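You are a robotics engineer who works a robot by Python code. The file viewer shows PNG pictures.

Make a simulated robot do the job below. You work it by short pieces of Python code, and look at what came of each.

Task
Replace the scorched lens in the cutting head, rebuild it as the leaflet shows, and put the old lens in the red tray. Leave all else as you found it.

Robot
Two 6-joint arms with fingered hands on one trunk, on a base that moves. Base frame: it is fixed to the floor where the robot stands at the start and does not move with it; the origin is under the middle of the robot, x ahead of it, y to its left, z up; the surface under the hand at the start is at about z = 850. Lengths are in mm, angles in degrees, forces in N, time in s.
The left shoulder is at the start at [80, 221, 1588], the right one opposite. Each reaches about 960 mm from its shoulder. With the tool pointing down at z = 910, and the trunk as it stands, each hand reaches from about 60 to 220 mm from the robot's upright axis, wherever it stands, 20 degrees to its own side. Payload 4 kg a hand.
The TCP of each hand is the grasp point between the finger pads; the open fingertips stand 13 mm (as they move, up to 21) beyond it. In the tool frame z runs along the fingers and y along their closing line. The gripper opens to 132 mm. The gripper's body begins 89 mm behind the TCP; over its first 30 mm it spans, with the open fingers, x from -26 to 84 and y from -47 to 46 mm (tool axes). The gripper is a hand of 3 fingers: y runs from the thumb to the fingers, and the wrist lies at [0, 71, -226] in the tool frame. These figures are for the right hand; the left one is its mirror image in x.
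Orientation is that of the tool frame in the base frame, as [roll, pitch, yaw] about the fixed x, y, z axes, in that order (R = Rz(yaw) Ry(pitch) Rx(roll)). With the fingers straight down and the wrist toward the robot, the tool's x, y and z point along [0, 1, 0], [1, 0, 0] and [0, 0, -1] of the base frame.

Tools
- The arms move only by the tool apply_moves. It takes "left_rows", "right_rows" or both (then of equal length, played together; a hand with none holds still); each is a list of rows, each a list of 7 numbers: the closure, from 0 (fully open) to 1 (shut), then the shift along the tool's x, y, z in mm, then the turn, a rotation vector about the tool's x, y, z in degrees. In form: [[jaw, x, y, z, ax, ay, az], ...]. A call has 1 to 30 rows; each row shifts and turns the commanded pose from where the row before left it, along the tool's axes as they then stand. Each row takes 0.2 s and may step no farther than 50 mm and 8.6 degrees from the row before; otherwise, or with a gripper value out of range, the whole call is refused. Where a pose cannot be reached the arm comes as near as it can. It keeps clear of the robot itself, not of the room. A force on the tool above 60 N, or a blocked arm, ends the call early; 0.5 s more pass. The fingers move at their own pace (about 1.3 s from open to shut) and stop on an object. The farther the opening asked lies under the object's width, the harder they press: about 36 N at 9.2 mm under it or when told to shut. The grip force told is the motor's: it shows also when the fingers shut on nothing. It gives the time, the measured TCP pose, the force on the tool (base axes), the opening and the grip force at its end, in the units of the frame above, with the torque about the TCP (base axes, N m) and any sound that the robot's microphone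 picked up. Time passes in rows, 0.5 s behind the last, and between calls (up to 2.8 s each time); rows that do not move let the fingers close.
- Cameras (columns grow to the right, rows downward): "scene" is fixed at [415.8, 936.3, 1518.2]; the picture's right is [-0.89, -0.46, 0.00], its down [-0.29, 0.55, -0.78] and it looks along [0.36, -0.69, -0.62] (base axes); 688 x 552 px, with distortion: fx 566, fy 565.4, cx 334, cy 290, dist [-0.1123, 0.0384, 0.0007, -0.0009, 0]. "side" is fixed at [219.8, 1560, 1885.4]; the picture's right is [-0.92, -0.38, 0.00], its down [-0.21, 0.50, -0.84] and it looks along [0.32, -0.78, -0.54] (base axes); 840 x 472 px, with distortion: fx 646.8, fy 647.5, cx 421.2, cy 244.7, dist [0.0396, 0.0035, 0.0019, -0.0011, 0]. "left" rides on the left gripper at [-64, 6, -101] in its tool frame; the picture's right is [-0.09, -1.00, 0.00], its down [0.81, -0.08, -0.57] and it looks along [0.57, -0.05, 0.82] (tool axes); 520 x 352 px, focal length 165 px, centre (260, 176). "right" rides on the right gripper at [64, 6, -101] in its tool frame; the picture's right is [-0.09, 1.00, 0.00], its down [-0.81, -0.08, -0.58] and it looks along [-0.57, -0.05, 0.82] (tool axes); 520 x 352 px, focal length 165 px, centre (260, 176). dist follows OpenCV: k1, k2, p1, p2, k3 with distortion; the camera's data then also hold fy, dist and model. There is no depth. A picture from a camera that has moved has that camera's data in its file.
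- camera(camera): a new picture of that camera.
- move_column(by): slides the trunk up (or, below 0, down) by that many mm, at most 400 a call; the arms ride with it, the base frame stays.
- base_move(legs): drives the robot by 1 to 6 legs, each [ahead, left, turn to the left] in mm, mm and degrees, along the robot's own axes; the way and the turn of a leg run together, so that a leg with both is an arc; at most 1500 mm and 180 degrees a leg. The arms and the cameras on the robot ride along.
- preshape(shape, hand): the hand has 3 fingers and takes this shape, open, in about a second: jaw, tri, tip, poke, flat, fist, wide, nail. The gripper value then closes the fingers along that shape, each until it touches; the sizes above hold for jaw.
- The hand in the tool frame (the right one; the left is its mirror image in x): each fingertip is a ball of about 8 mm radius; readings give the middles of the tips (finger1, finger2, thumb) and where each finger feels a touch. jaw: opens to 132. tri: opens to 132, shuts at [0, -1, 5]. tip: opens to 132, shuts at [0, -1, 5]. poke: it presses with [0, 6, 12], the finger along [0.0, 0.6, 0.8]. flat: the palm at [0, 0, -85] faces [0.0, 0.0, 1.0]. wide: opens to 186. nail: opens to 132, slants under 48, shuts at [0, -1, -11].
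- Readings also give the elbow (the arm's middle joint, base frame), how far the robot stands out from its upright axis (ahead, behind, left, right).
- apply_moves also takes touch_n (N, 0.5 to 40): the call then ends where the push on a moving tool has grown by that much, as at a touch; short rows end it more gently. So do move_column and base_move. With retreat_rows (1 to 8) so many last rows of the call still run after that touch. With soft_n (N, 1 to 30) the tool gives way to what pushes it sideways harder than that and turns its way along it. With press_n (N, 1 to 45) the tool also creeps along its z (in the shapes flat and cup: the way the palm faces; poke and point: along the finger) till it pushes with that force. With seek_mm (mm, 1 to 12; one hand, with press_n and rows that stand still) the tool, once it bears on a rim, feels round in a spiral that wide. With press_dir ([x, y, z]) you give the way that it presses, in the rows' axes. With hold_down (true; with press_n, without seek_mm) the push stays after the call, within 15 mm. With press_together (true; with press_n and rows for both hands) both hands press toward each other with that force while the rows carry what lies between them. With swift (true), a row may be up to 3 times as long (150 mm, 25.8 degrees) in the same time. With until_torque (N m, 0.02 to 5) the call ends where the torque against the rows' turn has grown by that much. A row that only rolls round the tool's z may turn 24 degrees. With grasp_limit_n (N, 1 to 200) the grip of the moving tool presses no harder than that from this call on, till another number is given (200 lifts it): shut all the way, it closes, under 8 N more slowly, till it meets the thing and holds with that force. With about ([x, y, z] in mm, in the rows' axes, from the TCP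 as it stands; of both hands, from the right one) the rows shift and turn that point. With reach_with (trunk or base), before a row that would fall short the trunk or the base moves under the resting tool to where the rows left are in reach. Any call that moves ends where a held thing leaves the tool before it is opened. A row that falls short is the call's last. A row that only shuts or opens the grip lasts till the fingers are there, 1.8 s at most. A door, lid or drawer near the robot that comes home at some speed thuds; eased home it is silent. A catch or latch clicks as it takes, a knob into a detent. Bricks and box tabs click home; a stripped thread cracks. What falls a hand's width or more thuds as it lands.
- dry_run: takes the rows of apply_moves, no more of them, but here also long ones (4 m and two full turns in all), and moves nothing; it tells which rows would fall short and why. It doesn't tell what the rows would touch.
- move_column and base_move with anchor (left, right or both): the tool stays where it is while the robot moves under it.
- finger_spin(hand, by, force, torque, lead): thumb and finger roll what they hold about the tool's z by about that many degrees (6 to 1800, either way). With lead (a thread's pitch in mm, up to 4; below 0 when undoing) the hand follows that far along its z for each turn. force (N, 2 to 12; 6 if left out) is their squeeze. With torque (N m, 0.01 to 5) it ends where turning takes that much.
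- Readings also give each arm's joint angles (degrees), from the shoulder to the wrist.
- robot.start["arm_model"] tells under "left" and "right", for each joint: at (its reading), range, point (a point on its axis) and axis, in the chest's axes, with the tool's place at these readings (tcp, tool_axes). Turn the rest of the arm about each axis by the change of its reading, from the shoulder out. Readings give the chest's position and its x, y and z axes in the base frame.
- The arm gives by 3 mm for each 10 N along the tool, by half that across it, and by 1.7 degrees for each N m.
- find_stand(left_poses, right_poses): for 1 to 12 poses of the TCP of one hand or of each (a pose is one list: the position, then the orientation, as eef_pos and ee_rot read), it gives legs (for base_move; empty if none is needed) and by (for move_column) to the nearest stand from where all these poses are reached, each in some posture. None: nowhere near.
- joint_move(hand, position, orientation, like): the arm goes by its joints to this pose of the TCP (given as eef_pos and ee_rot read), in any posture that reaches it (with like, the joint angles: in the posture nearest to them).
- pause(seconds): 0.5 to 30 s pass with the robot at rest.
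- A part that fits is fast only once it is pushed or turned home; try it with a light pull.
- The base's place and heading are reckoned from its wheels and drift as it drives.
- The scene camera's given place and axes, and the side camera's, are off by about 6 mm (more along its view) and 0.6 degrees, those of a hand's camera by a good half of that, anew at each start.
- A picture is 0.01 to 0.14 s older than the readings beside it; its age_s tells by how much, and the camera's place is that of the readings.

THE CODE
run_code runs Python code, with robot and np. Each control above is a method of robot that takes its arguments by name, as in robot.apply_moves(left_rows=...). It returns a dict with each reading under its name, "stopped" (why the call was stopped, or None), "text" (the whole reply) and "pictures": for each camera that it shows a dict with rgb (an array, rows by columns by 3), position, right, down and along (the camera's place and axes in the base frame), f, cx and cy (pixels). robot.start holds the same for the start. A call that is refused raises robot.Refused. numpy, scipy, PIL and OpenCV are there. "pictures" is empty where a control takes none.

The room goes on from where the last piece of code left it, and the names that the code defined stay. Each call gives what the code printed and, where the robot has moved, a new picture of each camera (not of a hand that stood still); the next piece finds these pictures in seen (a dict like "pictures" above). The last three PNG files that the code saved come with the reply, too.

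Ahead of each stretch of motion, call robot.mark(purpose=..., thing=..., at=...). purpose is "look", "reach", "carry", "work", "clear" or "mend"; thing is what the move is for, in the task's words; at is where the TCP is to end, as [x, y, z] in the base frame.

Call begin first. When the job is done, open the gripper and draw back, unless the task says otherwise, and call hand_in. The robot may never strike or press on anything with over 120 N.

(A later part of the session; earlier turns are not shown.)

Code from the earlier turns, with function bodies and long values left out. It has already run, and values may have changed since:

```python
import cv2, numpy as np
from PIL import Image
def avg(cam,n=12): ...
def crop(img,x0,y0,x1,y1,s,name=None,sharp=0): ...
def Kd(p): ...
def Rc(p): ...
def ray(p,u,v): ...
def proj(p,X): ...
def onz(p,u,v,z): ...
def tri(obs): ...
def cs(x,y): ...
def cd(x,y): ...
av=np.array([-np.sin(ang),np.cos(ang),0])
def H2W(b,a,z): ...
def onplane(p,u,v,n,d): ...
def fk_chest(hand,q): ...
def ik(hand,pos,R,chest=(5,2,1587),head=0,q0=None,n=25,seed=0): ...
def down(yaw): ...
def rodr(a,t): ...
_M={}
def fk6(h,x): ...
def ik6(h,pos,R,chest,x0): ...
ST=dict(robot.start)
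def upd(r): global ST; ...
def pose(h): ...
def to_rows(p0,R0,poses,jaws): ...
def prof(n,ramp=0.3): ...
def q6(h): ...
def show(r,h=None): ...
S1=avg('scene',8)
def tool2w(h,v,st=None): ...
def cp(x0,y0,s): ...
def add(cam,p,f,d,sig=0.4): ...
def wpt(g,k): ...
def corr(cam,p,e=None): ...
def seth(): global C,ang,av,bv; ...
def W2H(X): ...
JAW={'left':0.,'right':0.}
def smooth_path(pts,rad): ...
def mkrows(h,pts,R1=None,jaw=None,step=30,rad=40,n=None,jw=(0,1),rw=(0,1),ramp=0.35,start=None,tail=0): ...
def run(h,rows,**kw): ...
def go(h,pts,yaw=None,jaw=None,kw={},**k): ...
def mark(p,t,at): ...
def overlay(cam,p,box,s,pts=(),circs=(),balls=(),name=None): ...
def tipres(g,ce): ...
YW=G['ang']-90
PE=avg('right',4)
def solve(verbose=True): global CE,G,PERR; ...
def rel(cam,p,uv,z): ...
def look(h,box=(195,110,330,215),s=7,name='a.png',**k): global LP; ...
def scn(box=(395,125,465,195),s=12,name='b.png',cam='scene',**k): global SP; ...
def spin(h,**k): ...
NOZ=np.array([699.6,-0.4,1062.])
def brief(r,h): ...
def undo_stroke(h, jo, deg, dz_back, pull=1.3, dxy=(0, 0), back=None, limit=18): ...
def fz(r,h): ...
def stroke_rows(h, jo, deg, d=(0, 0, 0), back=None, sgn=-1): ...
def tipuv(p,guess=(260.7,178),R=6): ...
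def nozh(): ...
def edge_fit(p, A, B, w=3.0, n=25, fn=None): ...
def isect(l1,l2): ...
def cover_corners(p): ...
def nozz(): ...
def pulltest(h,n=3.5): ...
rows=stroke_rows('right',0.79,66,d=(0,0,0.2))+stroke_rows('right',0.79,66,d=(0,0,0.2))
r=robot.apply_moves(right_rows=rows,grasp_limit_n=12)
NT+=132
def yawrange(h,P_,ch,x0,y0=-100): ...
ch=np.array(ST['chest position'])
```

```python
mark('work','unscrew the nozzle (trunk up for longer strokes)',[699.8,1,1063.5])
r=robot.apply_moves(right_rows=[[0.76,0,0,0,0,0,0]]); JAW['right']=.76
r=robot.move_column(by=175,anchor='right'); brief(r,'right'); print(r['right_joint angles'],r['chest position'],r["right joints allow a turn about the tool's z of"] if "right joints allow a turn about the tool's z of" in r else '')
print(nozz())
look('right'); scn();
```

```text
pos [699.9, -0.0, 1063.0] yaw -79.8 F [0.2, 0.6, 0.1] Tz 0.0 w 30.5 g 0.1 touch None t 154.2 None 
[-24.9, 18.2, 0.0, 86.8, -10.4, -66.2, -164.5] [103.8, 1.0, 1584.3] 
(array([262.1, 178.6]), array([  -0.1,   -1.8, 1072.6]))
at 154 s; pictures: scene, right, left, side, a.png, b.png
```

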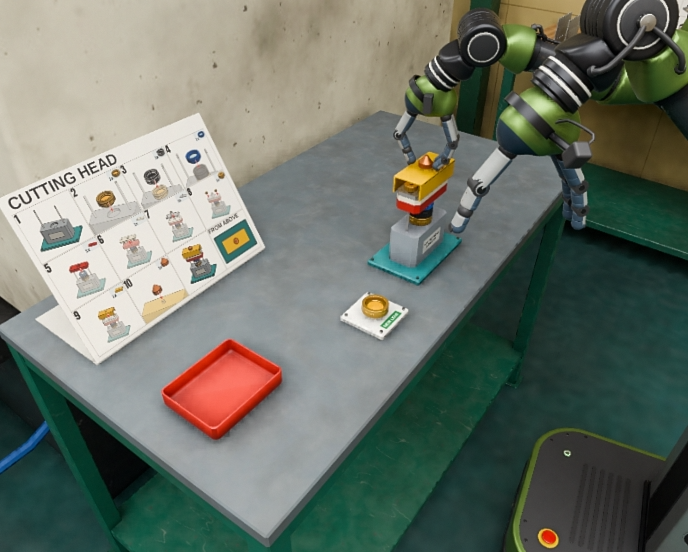

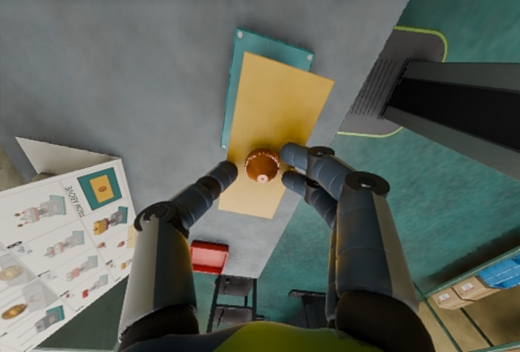

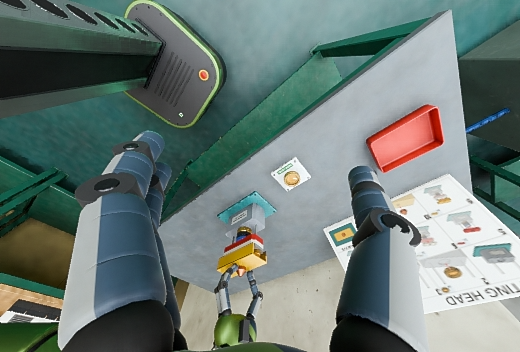

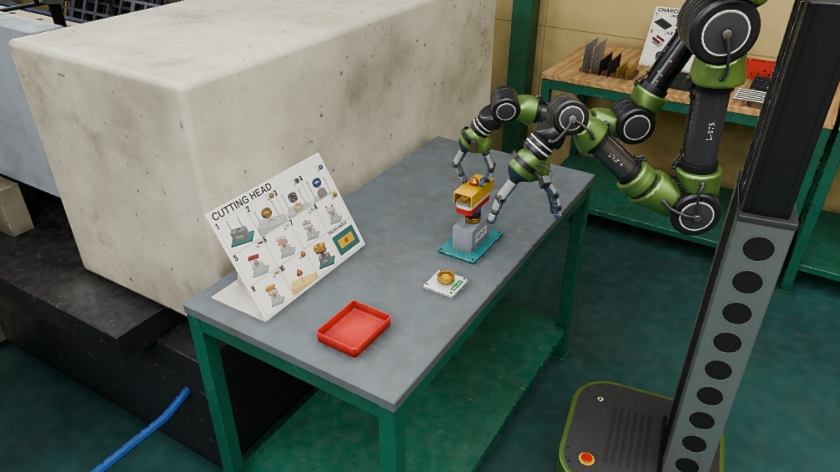

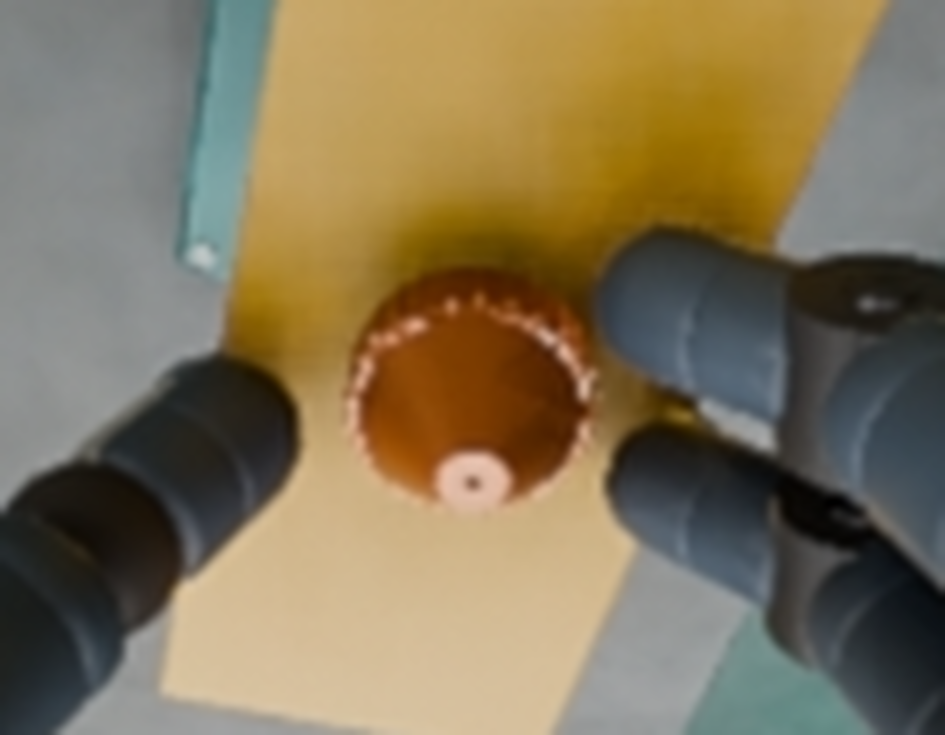

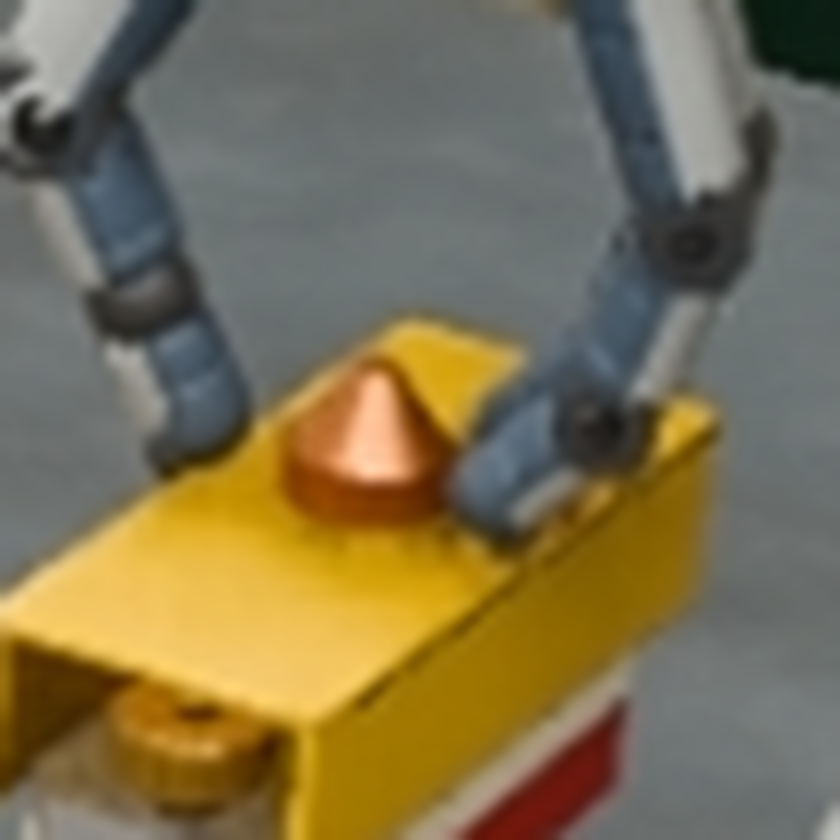

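```python
SH=np.array([9,19,22,22,19,9])/100.
free=False
for i in range(3):
    rows=stroke_rows('right',0.78,100,d=(-0.6,0,0) if i==0 else (0,0,0.1))+stroke_rows('right',0.78,100,d=(0,0,0.1))
    if i==0:
        rows=rows[1:]; print(robot.dry_run(right_rows=rows)['text'].split('\n')[0])
    r=robot.apply_moves(right_rows=rows,grasp_limit_n=12); JAW['right']=1; brief(r,'right'); NT+=200; print(NT,nozz(),nozh())
    if r['stopped'] or np.linalg.norm(r['right_wrist_force'])>9: break
    if pulltest('right'): free=True; break
print(free)
look('right'); scn();
```

```text
every row is in reach
 pos [699.6, 0.2, 1065.0] yaw -79.9 F [-5.5, 0.9, 0.4] Tz -0.06 w 17.8 g 12.0 touch [[8.1, 10.9, 7.3], [-7.8, 9.8, 5.0], [-0.1, -12.2, 5.0]] t 162.2 None 
1140 (array([259.2, 177.6]), array([   0.1,   -0.9, 1073.4])) [117. 104. 103. 143. 160. 166. 175. 188. 190. 197. 198. 131.  62.  52.  62.  70.  92. 120. 143. 153.]
 pos [699.6, 0.8, 1069.7] yaw -79.5 F [-4.4, -0.6, 3.3] Tz 0.03 w 15.7 g 5.1 touch [[7.7, 9.9, 9.0], [-8.4, 8.9, 8.8], [-0.3, -10.0, 7.4]] t 163.9 stopped in row 6 (right hand): the force on the tool changed by as much as was asked; the commanded pose now lies on the row's line, as far along as the tool got 
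 pos [700.0, 1.4, 1069.0] yaw -79.8 F [-3.6, 3.8, 2.1] Tz -0.02 w 17.3 g 4.9 touch [[7.6, 10.9, 9.2], [-7.5, 9.2, 9.0], [-1.0, -11.3, 9.5]] t 173.4 None 
1340 (array([260.3, 173.8]), array([   0.5,   -1.5, 1073.5])) [119.  99. 114. 153. 163. 168. 179. 185. 190. 193. 190.  96.  56.  60.  64.  76. 106. 131. 150. 159.]
 pos [700.8, 0.4, 1071.0] yaw -79.5 F [-3.5, 2.3, 1.5] Tz -0.04 w 13.7 g 12.2 touch [[7.2, 12.3, 14.0], [-7.2, 9.7, 14.7], [-0.5, -8.6, 5.1]] t 175.4 stopped in row 7 (right hand): the force on the tool changed by as much as was asked; the commanded pose now lies on the row's line, as far along as the tool got 
 pos [699.3, 0.1, 1072.6] yaw -80.2 F [-3.4, 1.5, 1.2] Tz 0.0 w 11.2 g 12.0 touch [[7.8, 11.2, 13.7], [-7.3, 9.0, 15.1], [-0.3, -9.1, 6.7]] t 185.9 None 
1540 (array([259.6, 171.6]), array([  -1.1,   -0.5, 1073. ])) [110.  97. 125. 150. 163. 169. 178. 173. 174. 183. 165.  85.  57.  61.  65.  86. 117. 146. 161. 167.]
 pos [701.3, -1.8, 1082.3] yaw -79.8 F [1.1, 0.3, -0.8] Tz -0.01 w 11.2 g 11.8 touch [[7.7, 11.4, 13.8], [-7.3, 8.8, 14.5], [-0.5, -9.6, 7.4]] t 188.0 None 
True
at 188 s; pictures: scene, right, side, a.png, b.png
```

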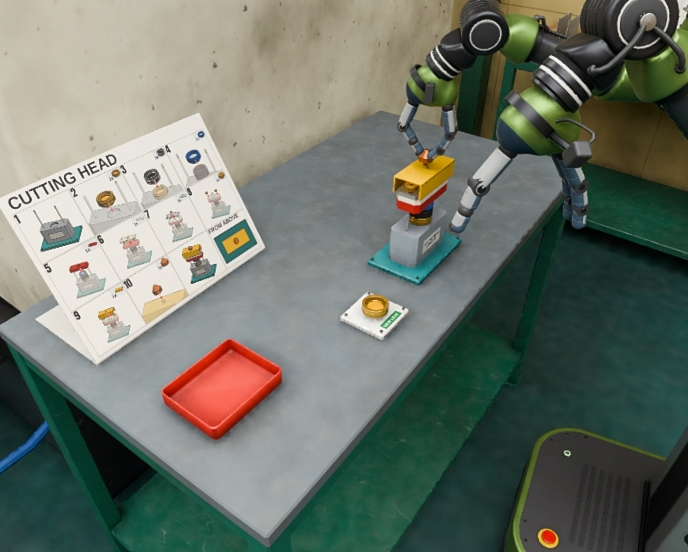

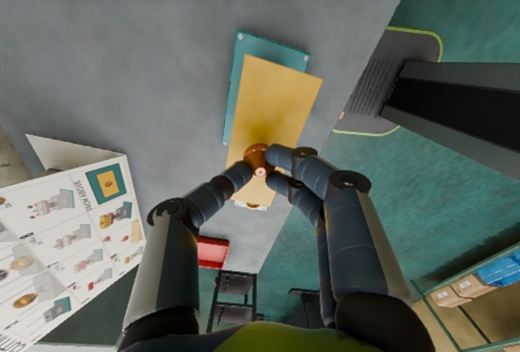

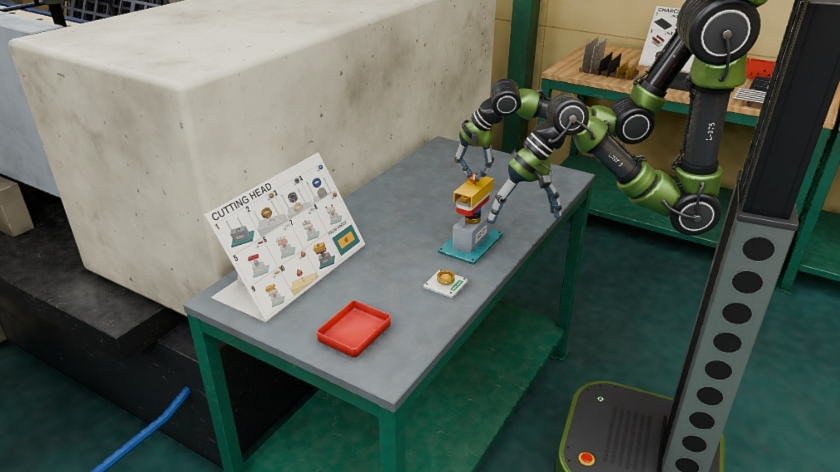

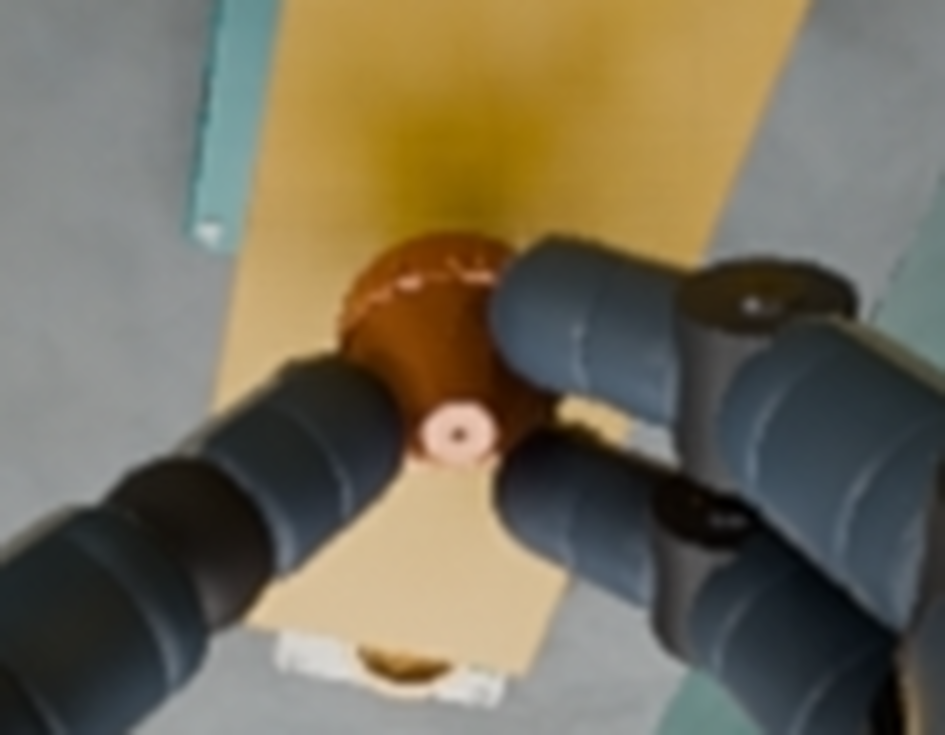

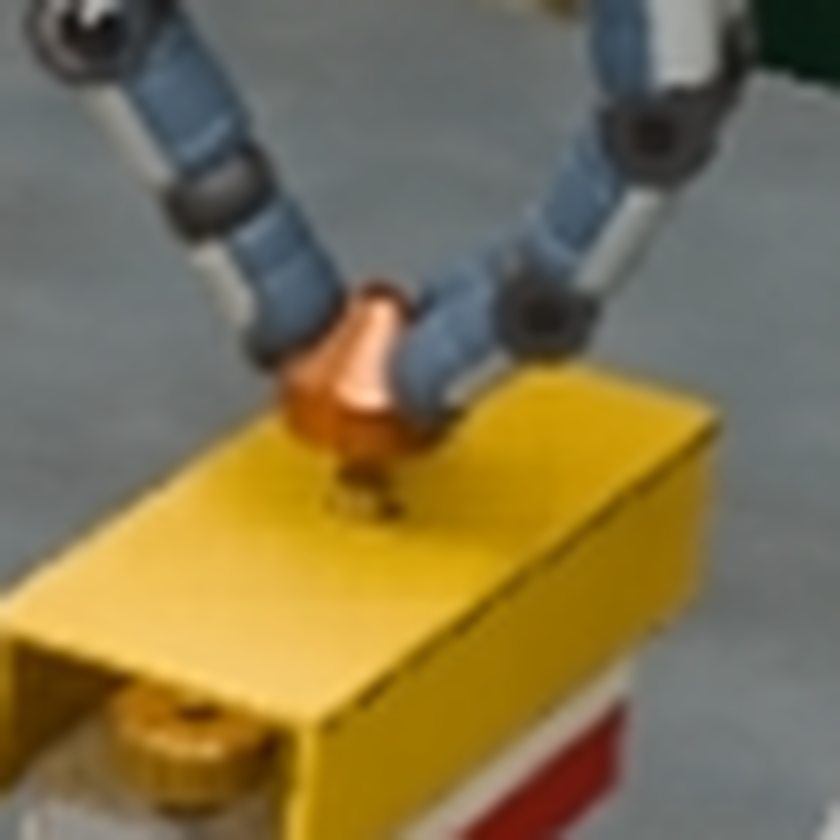

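```python
a=avg('right',6); t0=tipuv(a,(260,171.5),4)
r=robot.pause(seconds=2); brief(r,'right')
b=avg('right',6); print(t0,tipuv(b,(260,171.5),4))
# table spots
for nm,P_ in dict(noz=H2W(-70,-140,850),nutA=H2W(-70,-200,850),nutB=H2W(-70,-260,850),cov=H2W(60,-200,850)).items():
    print(nm,P_,proj(corr('scene',S1),P_),ik6('right',P_+[0,0,14],down(-105),np.array(ST['chest position']),q6('right')))
```

```text
pos [701.3, -1.6, 1082.4] yaw -79.8 F [-0.03, 0.15, -0.5] Tz -0.03 w 11.2 g 12.0 touch [[7.1, 11.0, 14.0], [-7.5, 8.9, 14.1], [-0.1, -8.0, 6.6]] t 190.0 None 
[260.1 171.7] [260.1 171.7]
noz [ 608.8 -127.   850. ] [[474.8 234.3]] (array([ -17.2,    2.4,   73.2,  -29.3,  -44.3, -132.3]), np.float64(0.0019745945699431284))
nutA [ 599.  -186.2  850. ] [[486.  222.7]] (array([  -8.5,   -1.2,   77.3,  -23. ,  -41. , -143.9]), np.float64(0.010776727594791917))
nutB [ 589.2 -245.4  850. ] [[496.5 211.9]] (array([   1.2,   -3.3,   79.6,  -14.4,  -38.1, -158. ]), np.float64(7.184802137537796e-05))
cov [ 727.3 -207.4  850. ] [[435.3 205.3]] (array([  -3.7,   21.7,   46.7,  -22.8,  -32.2, -146. ]), np.float64(0.0059139202502253765))
at 190 s; pictures: scene, side
```

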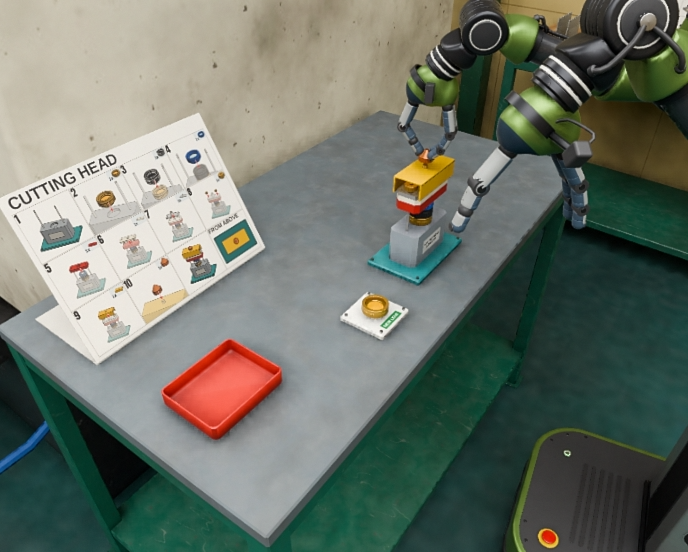

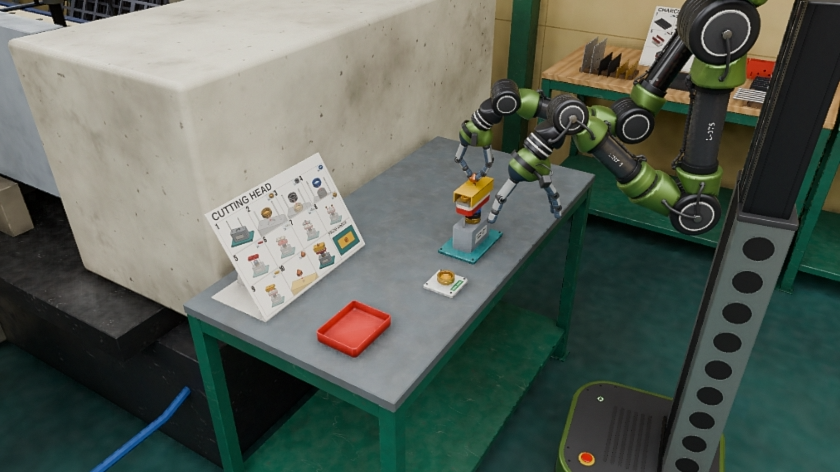

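```python
SP_NOZ=(-70,-140)
mark('carry','nozzle: set it aside on the table',H2W(*SP_NOZ,875))
r=go('right',[H2W(-2,-10,1090),H2W(*SP_NOZ,1085),H2W(*SP_NOZ,884)],YW,step=20,rad=[10,70])
r=robot.apply_moves(right_rows=[[1,0,0,1.2,0,0,0]]*16,touch_n=2); brief(r,'right')
look('right'); scn(box=(440,190,510,260));
```

```text
right pos [607.7, -124.9, 884.7] rot [-179.9, 0.0, -99.6] F [-0.2, -0.6, 0.0] T [-0.01, -0.03, -0.03] w 11.1 g 12.2 tips [[11.8, 12.4, 5.6], [-11.6, 10.9, 6.4], [-0.1, -13.9, 2.5]]
t 195.1 stopped None | chest axes: [[1.0, 0.0004, -0.0015], [-0.0004, 1.0, -0.0003], [0.0015, 0.0003, 1.0]]
  >> ["right joints allow a turn about the tool's z of: [330.0, -10.0]"] ['right_touch: [[7.2, 10.7, 14.2], [-6.7, 8.9, 13.6], [0.1, -8.6, 7.2]]']
  H: [ -71.4 -138.1  884.7]
 pos [607.9, -126.0, 872.7] yaw -99.6 F [-0.1, 0.2, -0.5] Tz 0.01 w 11.2 g 12.2 touch [[6.9, 11.0, 14.0], [-6.7, 9.1, 15.0], [0.0, -8.7, 7.1]] t 198.1 stopped in row 12 (right hand): the force on the tool changed by as much as was asked; the commanded pose now lies on the row's line, as far along as the tool got
at 198 s; pictures: scene, right, side, a.png, b.png
```

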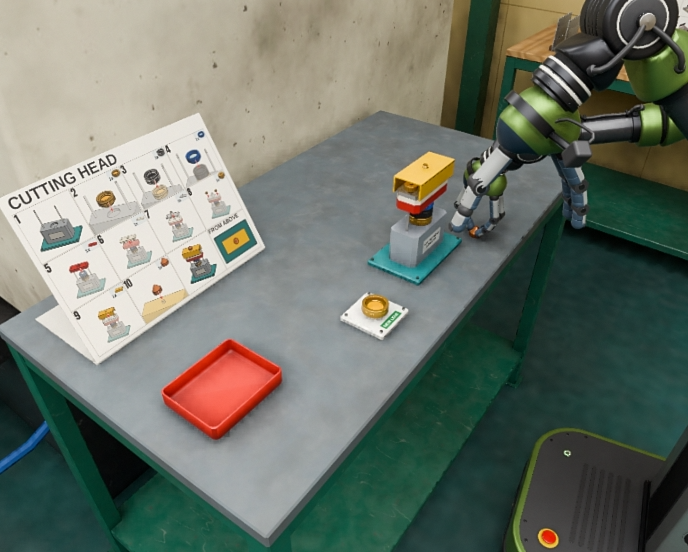

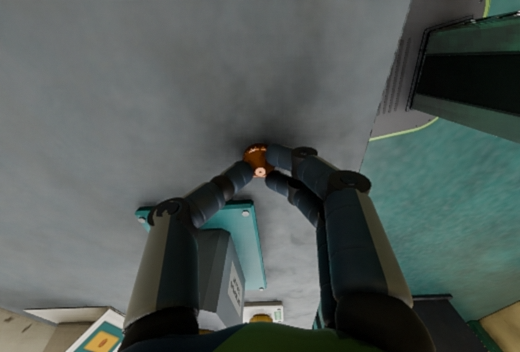

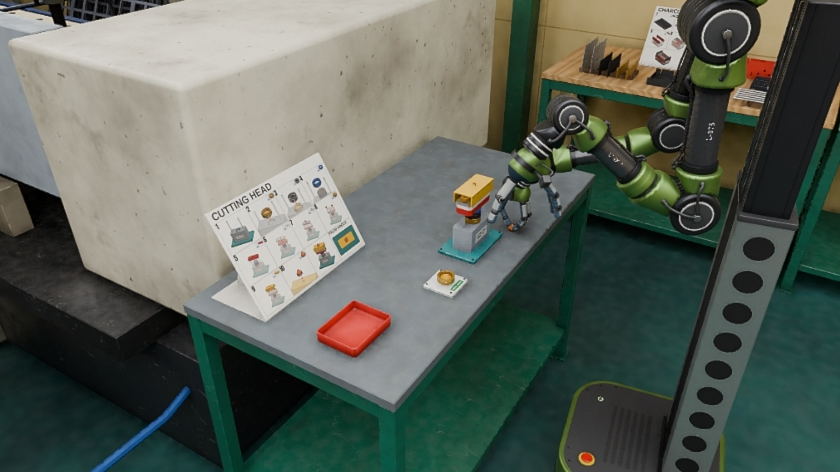

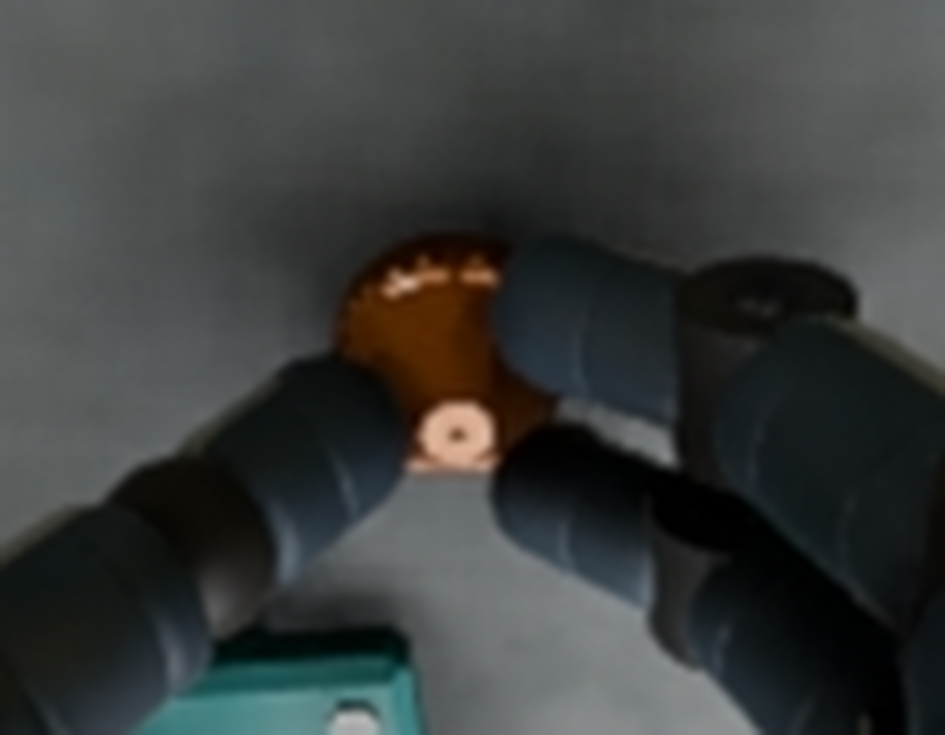

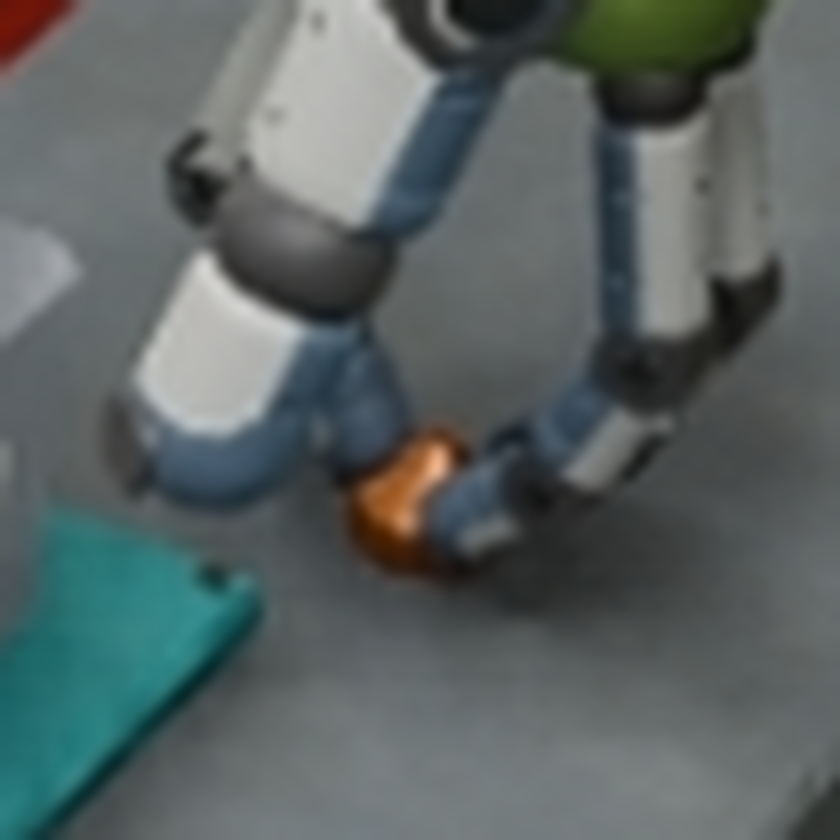

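```python
NOZ_T=pose('right')[0].copy()
mark('clear','nozzle',NOZ_T+[0,0,30])
r=robot.apply_moves(right_rows=[[0.70,0,0,0,0,0,0]]); JAW['right']=.70; brief(r,'right')
a=look('right',name=None); print(tipuv(LP,(260,171.5),5)); NOZ_PIC=LP
mark('reach','yellow cover',H2W(-0.5,0,1037))
r=go('right',[H2W(*SP_NOZ,930),H2W(-25,-105,1080),H2W(-0.5,0,1080),H2W(-0.5,0,1037)],YW-0.5,jaw=0.40,step=30,rad=[30,60,35],jw=(0.1,0.6),tail=1)
b=look('right',name=None); Image.fromarray(np.hstack([a,b])).save('a.png'); scn();
```

```text
pos [607.7, -126.0, 873.0] yaw -99.6 F [0.04, 0.13, -0.39] Tz 0.01 w 39.3 g 0.0 touch None t 199.1 None 
[260.  170.9]
right pos [699.5, 0.3, 1037.2] rot [179.5, 0.1, -99.6] F [0.1, -0.6, -0.2] T [0.0, -0.01, -0.02] w 79.4 g 0.0 tips [[12.2, 47.3, 5.5], [-11.9, 46.8, 5.0], [0.3, -49.5, 5.4]]
t 202.8 stopped None | chest axes: [[1.0, 0.0004, -0.0019], [-0.0004, 1.0, -0.0007], [0.0019, 0.0007, 1.0]]
  >> ["right joints allow a turn about the tool's z of: [100.0, -20.0]"] []
  H: [  -1.3    0.4 1037.2]
at 203 s; pictures: scene, right, side, a.png, b.png
```

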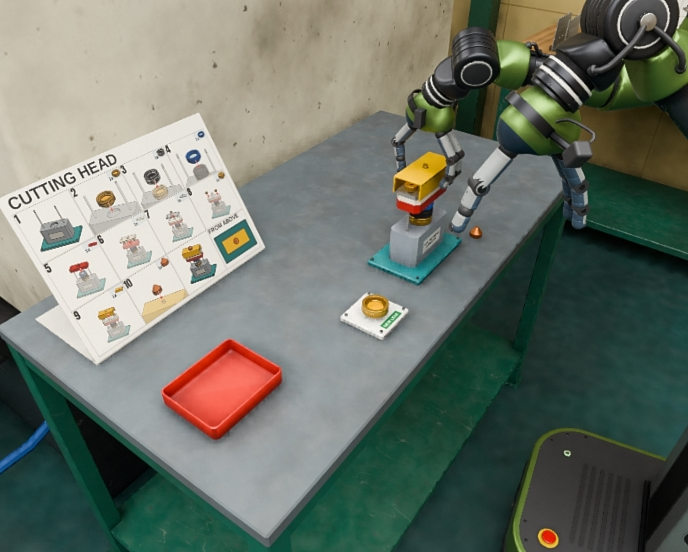

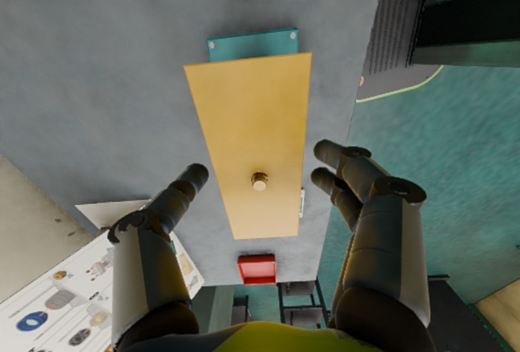

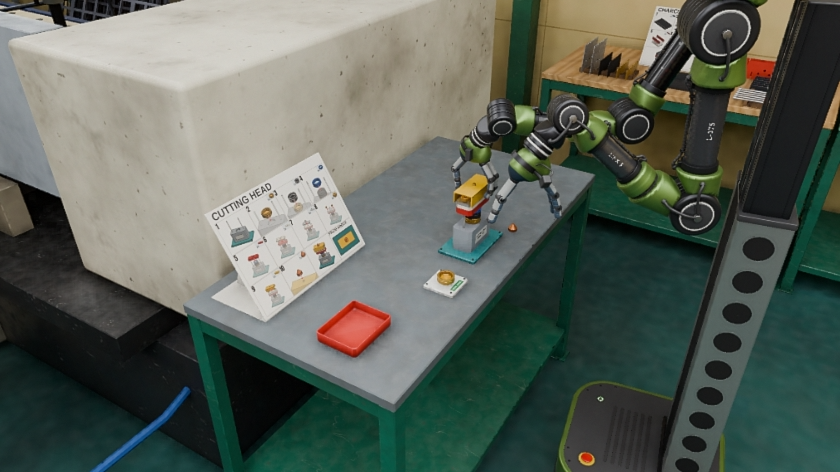

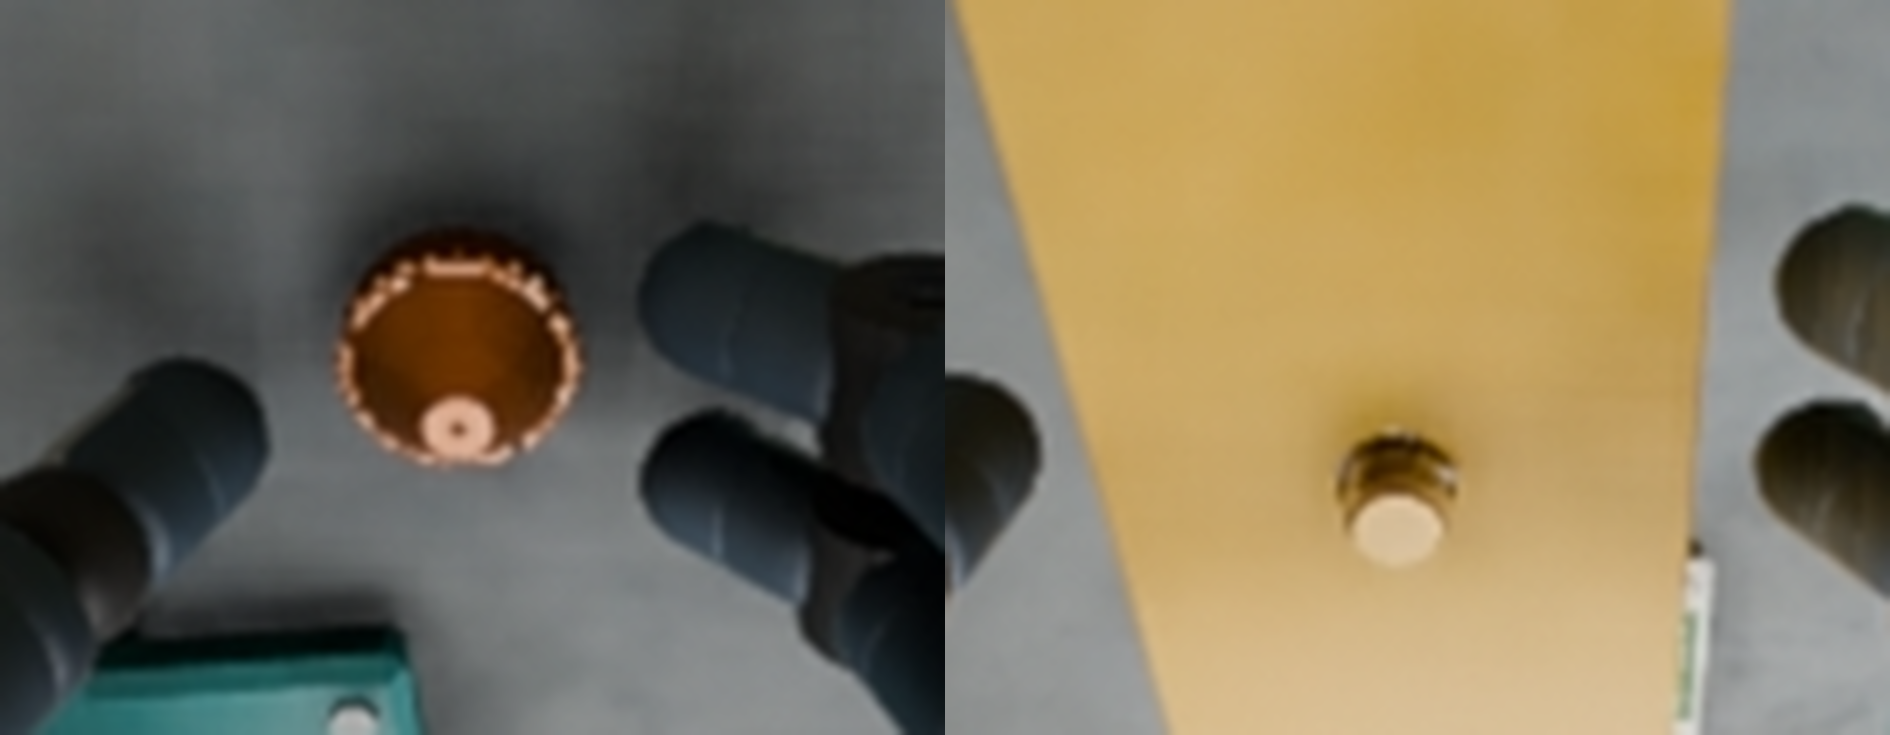

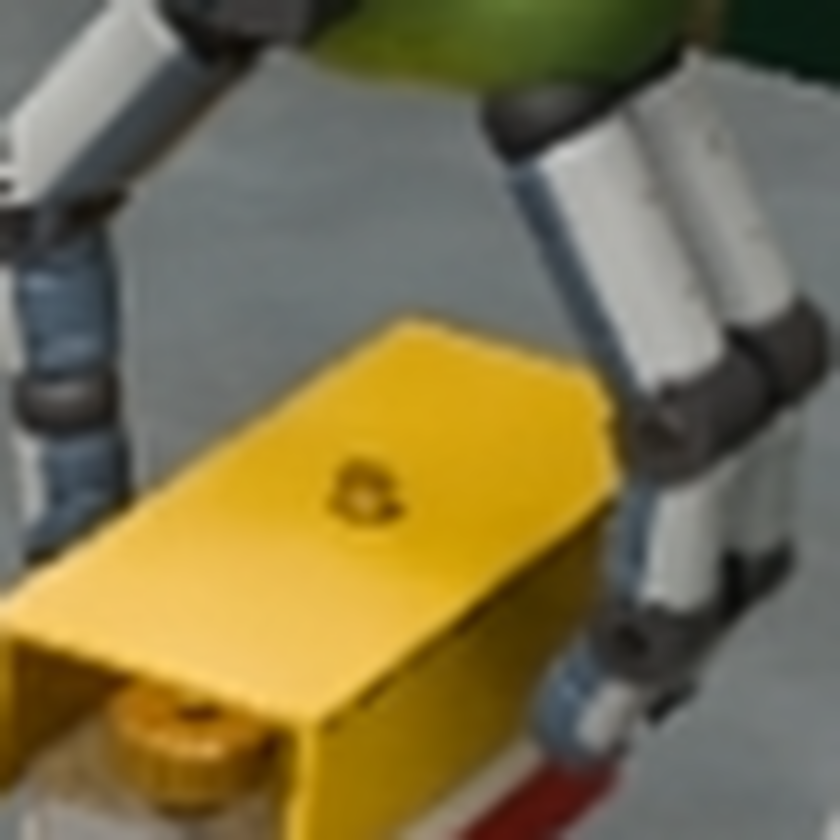

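```python
q=corr('right',LP); f7=cp(195,110,7)
print('stud top',onplane(q,*f7(452,530),av,-0.3),'hole',W2H(onz(q,*f7(452,485),1047)))
top,bot,l,rr=cover_corners(LP)
for ln in (top,bot,l,rr):
    a_=W2H(onz(q,*(ln[0]-10*ln[1]),1047)); b_=W2H(onz(q,*(ln[0]+10*ln[1]),1047)); print((a_+b_)/2,np.degrees(np.arctan2(*(b_-a_)[[1,0]]))%90)
mark('reach','yellow cover',H2W(-1,0,1037))
r=robot.apply_moves(right_rows=[[1,0,0,0,0,0,0],[1,0,0,0,0,0,0],[1,0,0,0,0,0,0]],grasp_limit_n=14); JAW['right']=1; brief(r,'right')
COV_HOME=pose('right'); COV_PIC=avg('right',5); print(COV_HOME[0],ST['right_ee_rot'])
mark('carry','yellow cover: lift it off',COV_HOME[0]+[0,0,50])
r=robot.apply_moves(right_rows=[[1,0,0,-d,0,0,0] for d in (2,4,5,5,5,5,5,5,5,5,4)],touch_n=8); brief(r,'right')
look('right',box=(170,30,350,260),s=5); scn(box=(385,115,475,215),s=10);
```

```text
stud top [   1.1   -0.3 1053.3] hole [   1.    -0.7 1047. ]
[  -0.8  -66.8 1047. ] 89.51058367623682
[   2.9   65.3 1047. ] 89.58079968187349
[  29.1  -45.5 1047. ] 89.38010338030871
[ -27.8  -50.  1047. ] 89.22608708789033
 pos [699.7, 1.1, 1035.2] yaw -99.6 F [-0.13, 0.04, 0.17] Tz -0.02 w 52.1 g 13.9 touch [[11.9, 29.1, 5.0], [-11.3, 28.3, 5.2], [0.2, -29.7, 3.8]] t 204.8 None 
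[ 699.7    1.1 1035.2] [179.5, 0.1, -99.6]
 pos [701.4, 1.7, 1085.9] yaw -99.6 F [0.7, 0.5, -1.3] Tz 0.01 w 52.1 g 14.3 touch [[12.9, 29.3, 4.3], [-11.4, 28.2, 4.6], [0.1, -29.7, 3.7]] t 207.6 None
at 208 s; pictures: scene, right, side, a.png, b.png
```

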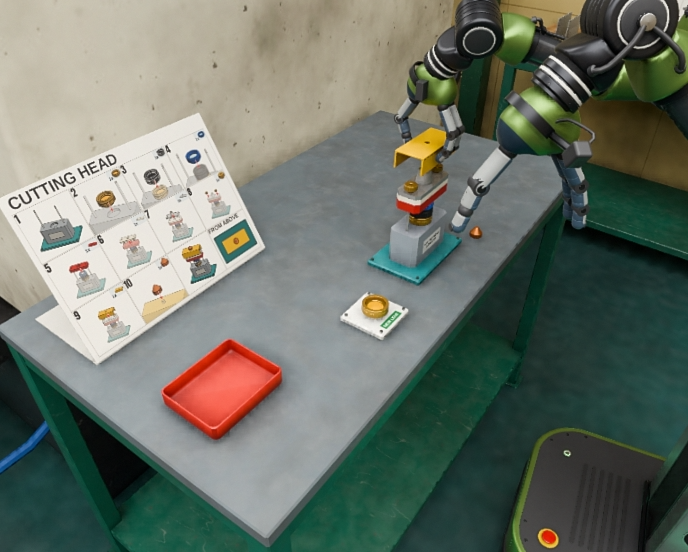

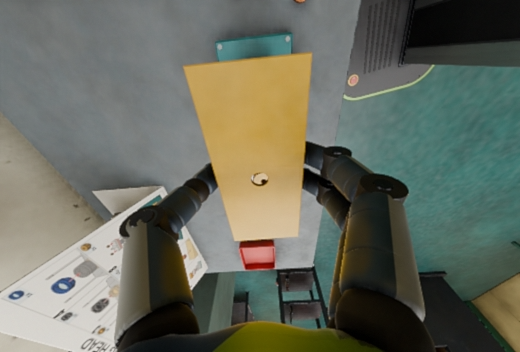

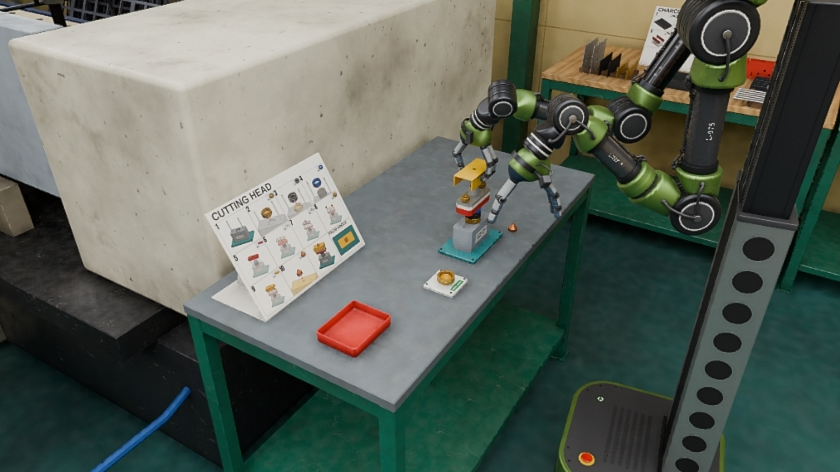

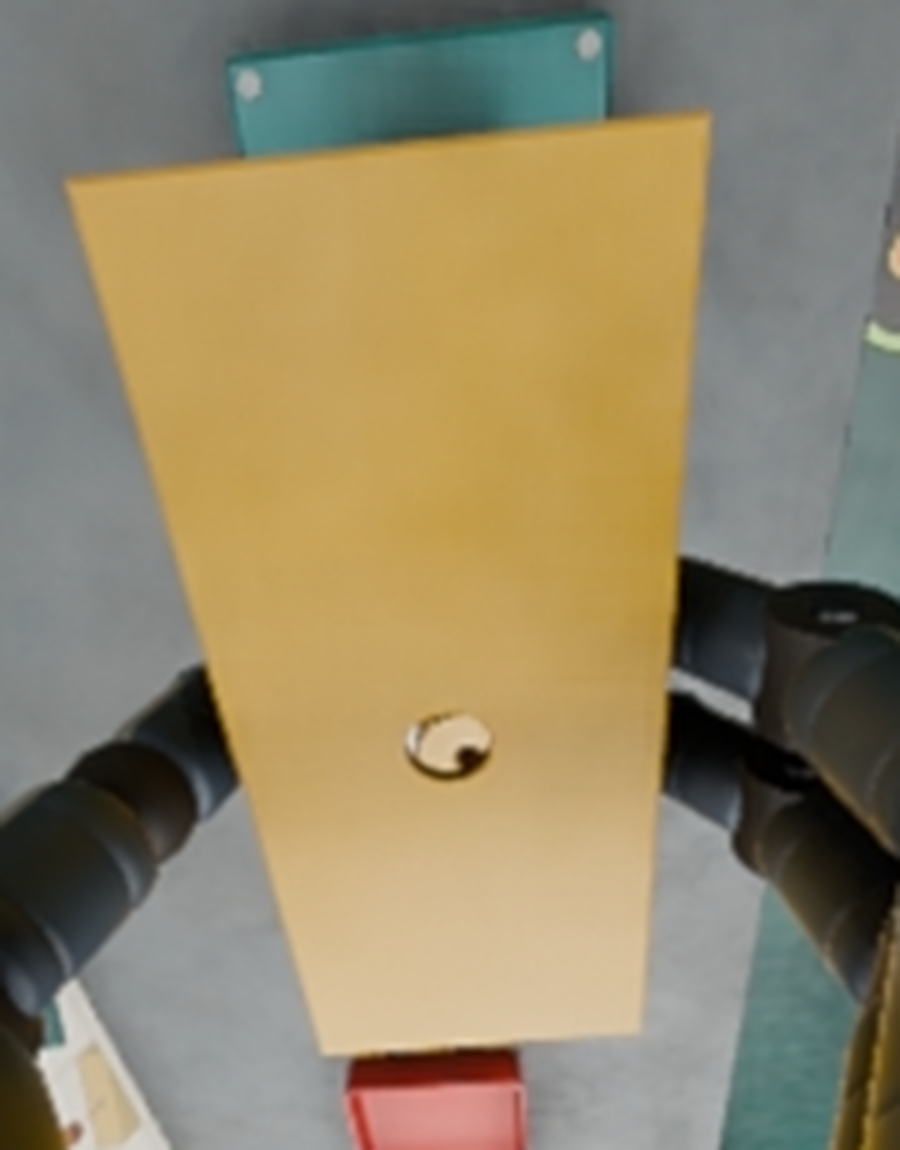

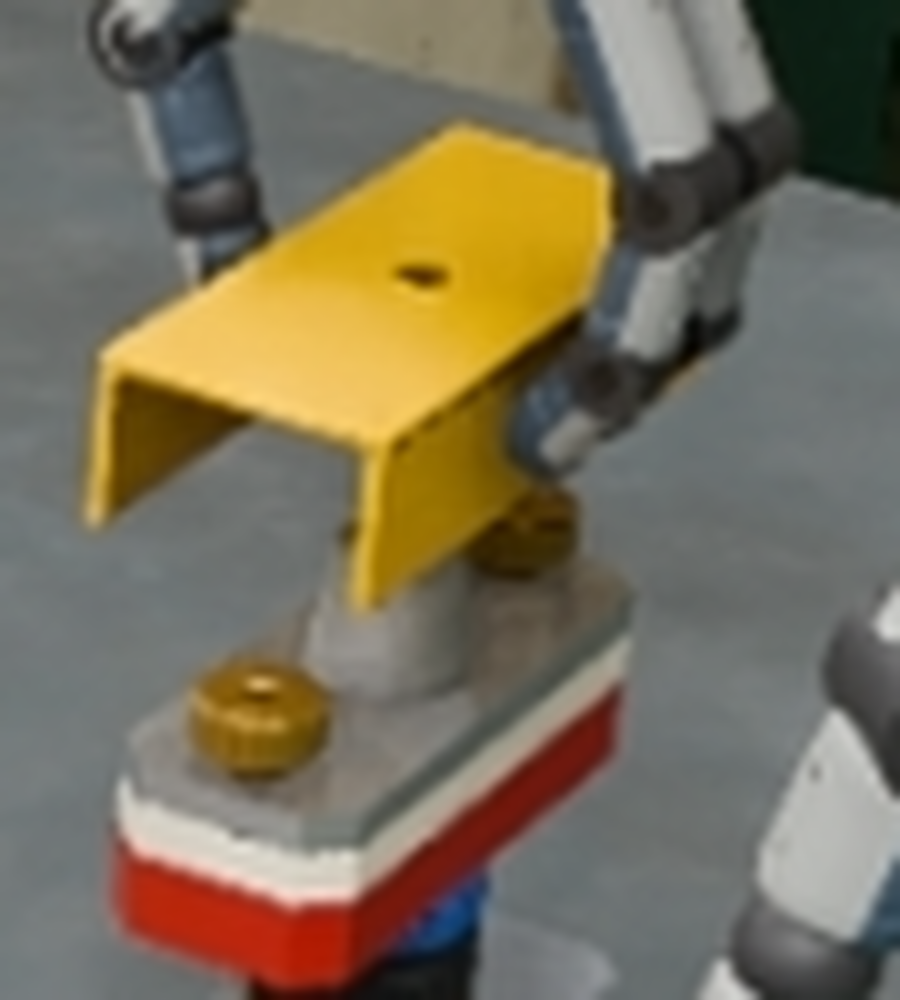

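```python
SP_COV=(35,-200)
mark('carry','yellow cover: set it aside on the table',H2W(*SP_COV,873))
r=go('right',[H2W(*SP_COV,1088),H2W(*SP_COV,881)],YW,step=28,rad=50)
r=robot.apply_moves(right_rows=[[1,0,0,1.5,0,0,0]]*12,touch_n=2.5); brief(r,'right')
COV_T=pose('right')
Sx=avg('scene',8); Dx=avg('side',8); Lx=avg('left',8)
look('right',box=(170,30,350,260),s=4)
crop(Sx['rgb'],385,160,460,245,12,'b.png'); crop(Lx['rgb'],205,190,285,285,10,'c.png');
```

```text
right pos [701.9, -204.3, 881.3] rot [-179.7, -0.3, -99.0] F [0.7, 0.1, -1.3] T [0.02, 0.01, -0.03] w 52.1 g 14.2 tips [[11.7, 33.3, 5.6], [-11.8, 32.9, 4.5], [0.1, -34.8, 4.3]]
t 212.0 stopped None | chest axes: [[1.0, 0.0004, -0.002], [-0.0004, 1.0, -0.0001], [0.002, 0.0001, 1.0]]
  >> ["right joints allow a turn about the tool's z of: [90.0, 0.0]"] ['right_touch: [[11.9, 27.7, 5.3], [-11.0, 28.6, 5.0], [0.0, -29.3, 3.9]]']
  H: [  34.4 -201.1  881.3]
 pos [702.9, -204.2, 872.1] yaw -99.0 F [0.6, 0.6, 1.0] Tz 0.04 w 52.3 g 13.9 touch [[12.2, 28.0, 4.3], [-10.7, 27.8, 5.3], [-0.4, -29.2, 4.6]] t 214.2 stopped in row 8 (right hand): the force on the tool changed by as much as was asked; the commanded pose now lies on the row's line, as far along as the tool got
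at 214 s; pictures: scene, right, side, a.png, b.png, c.png
```

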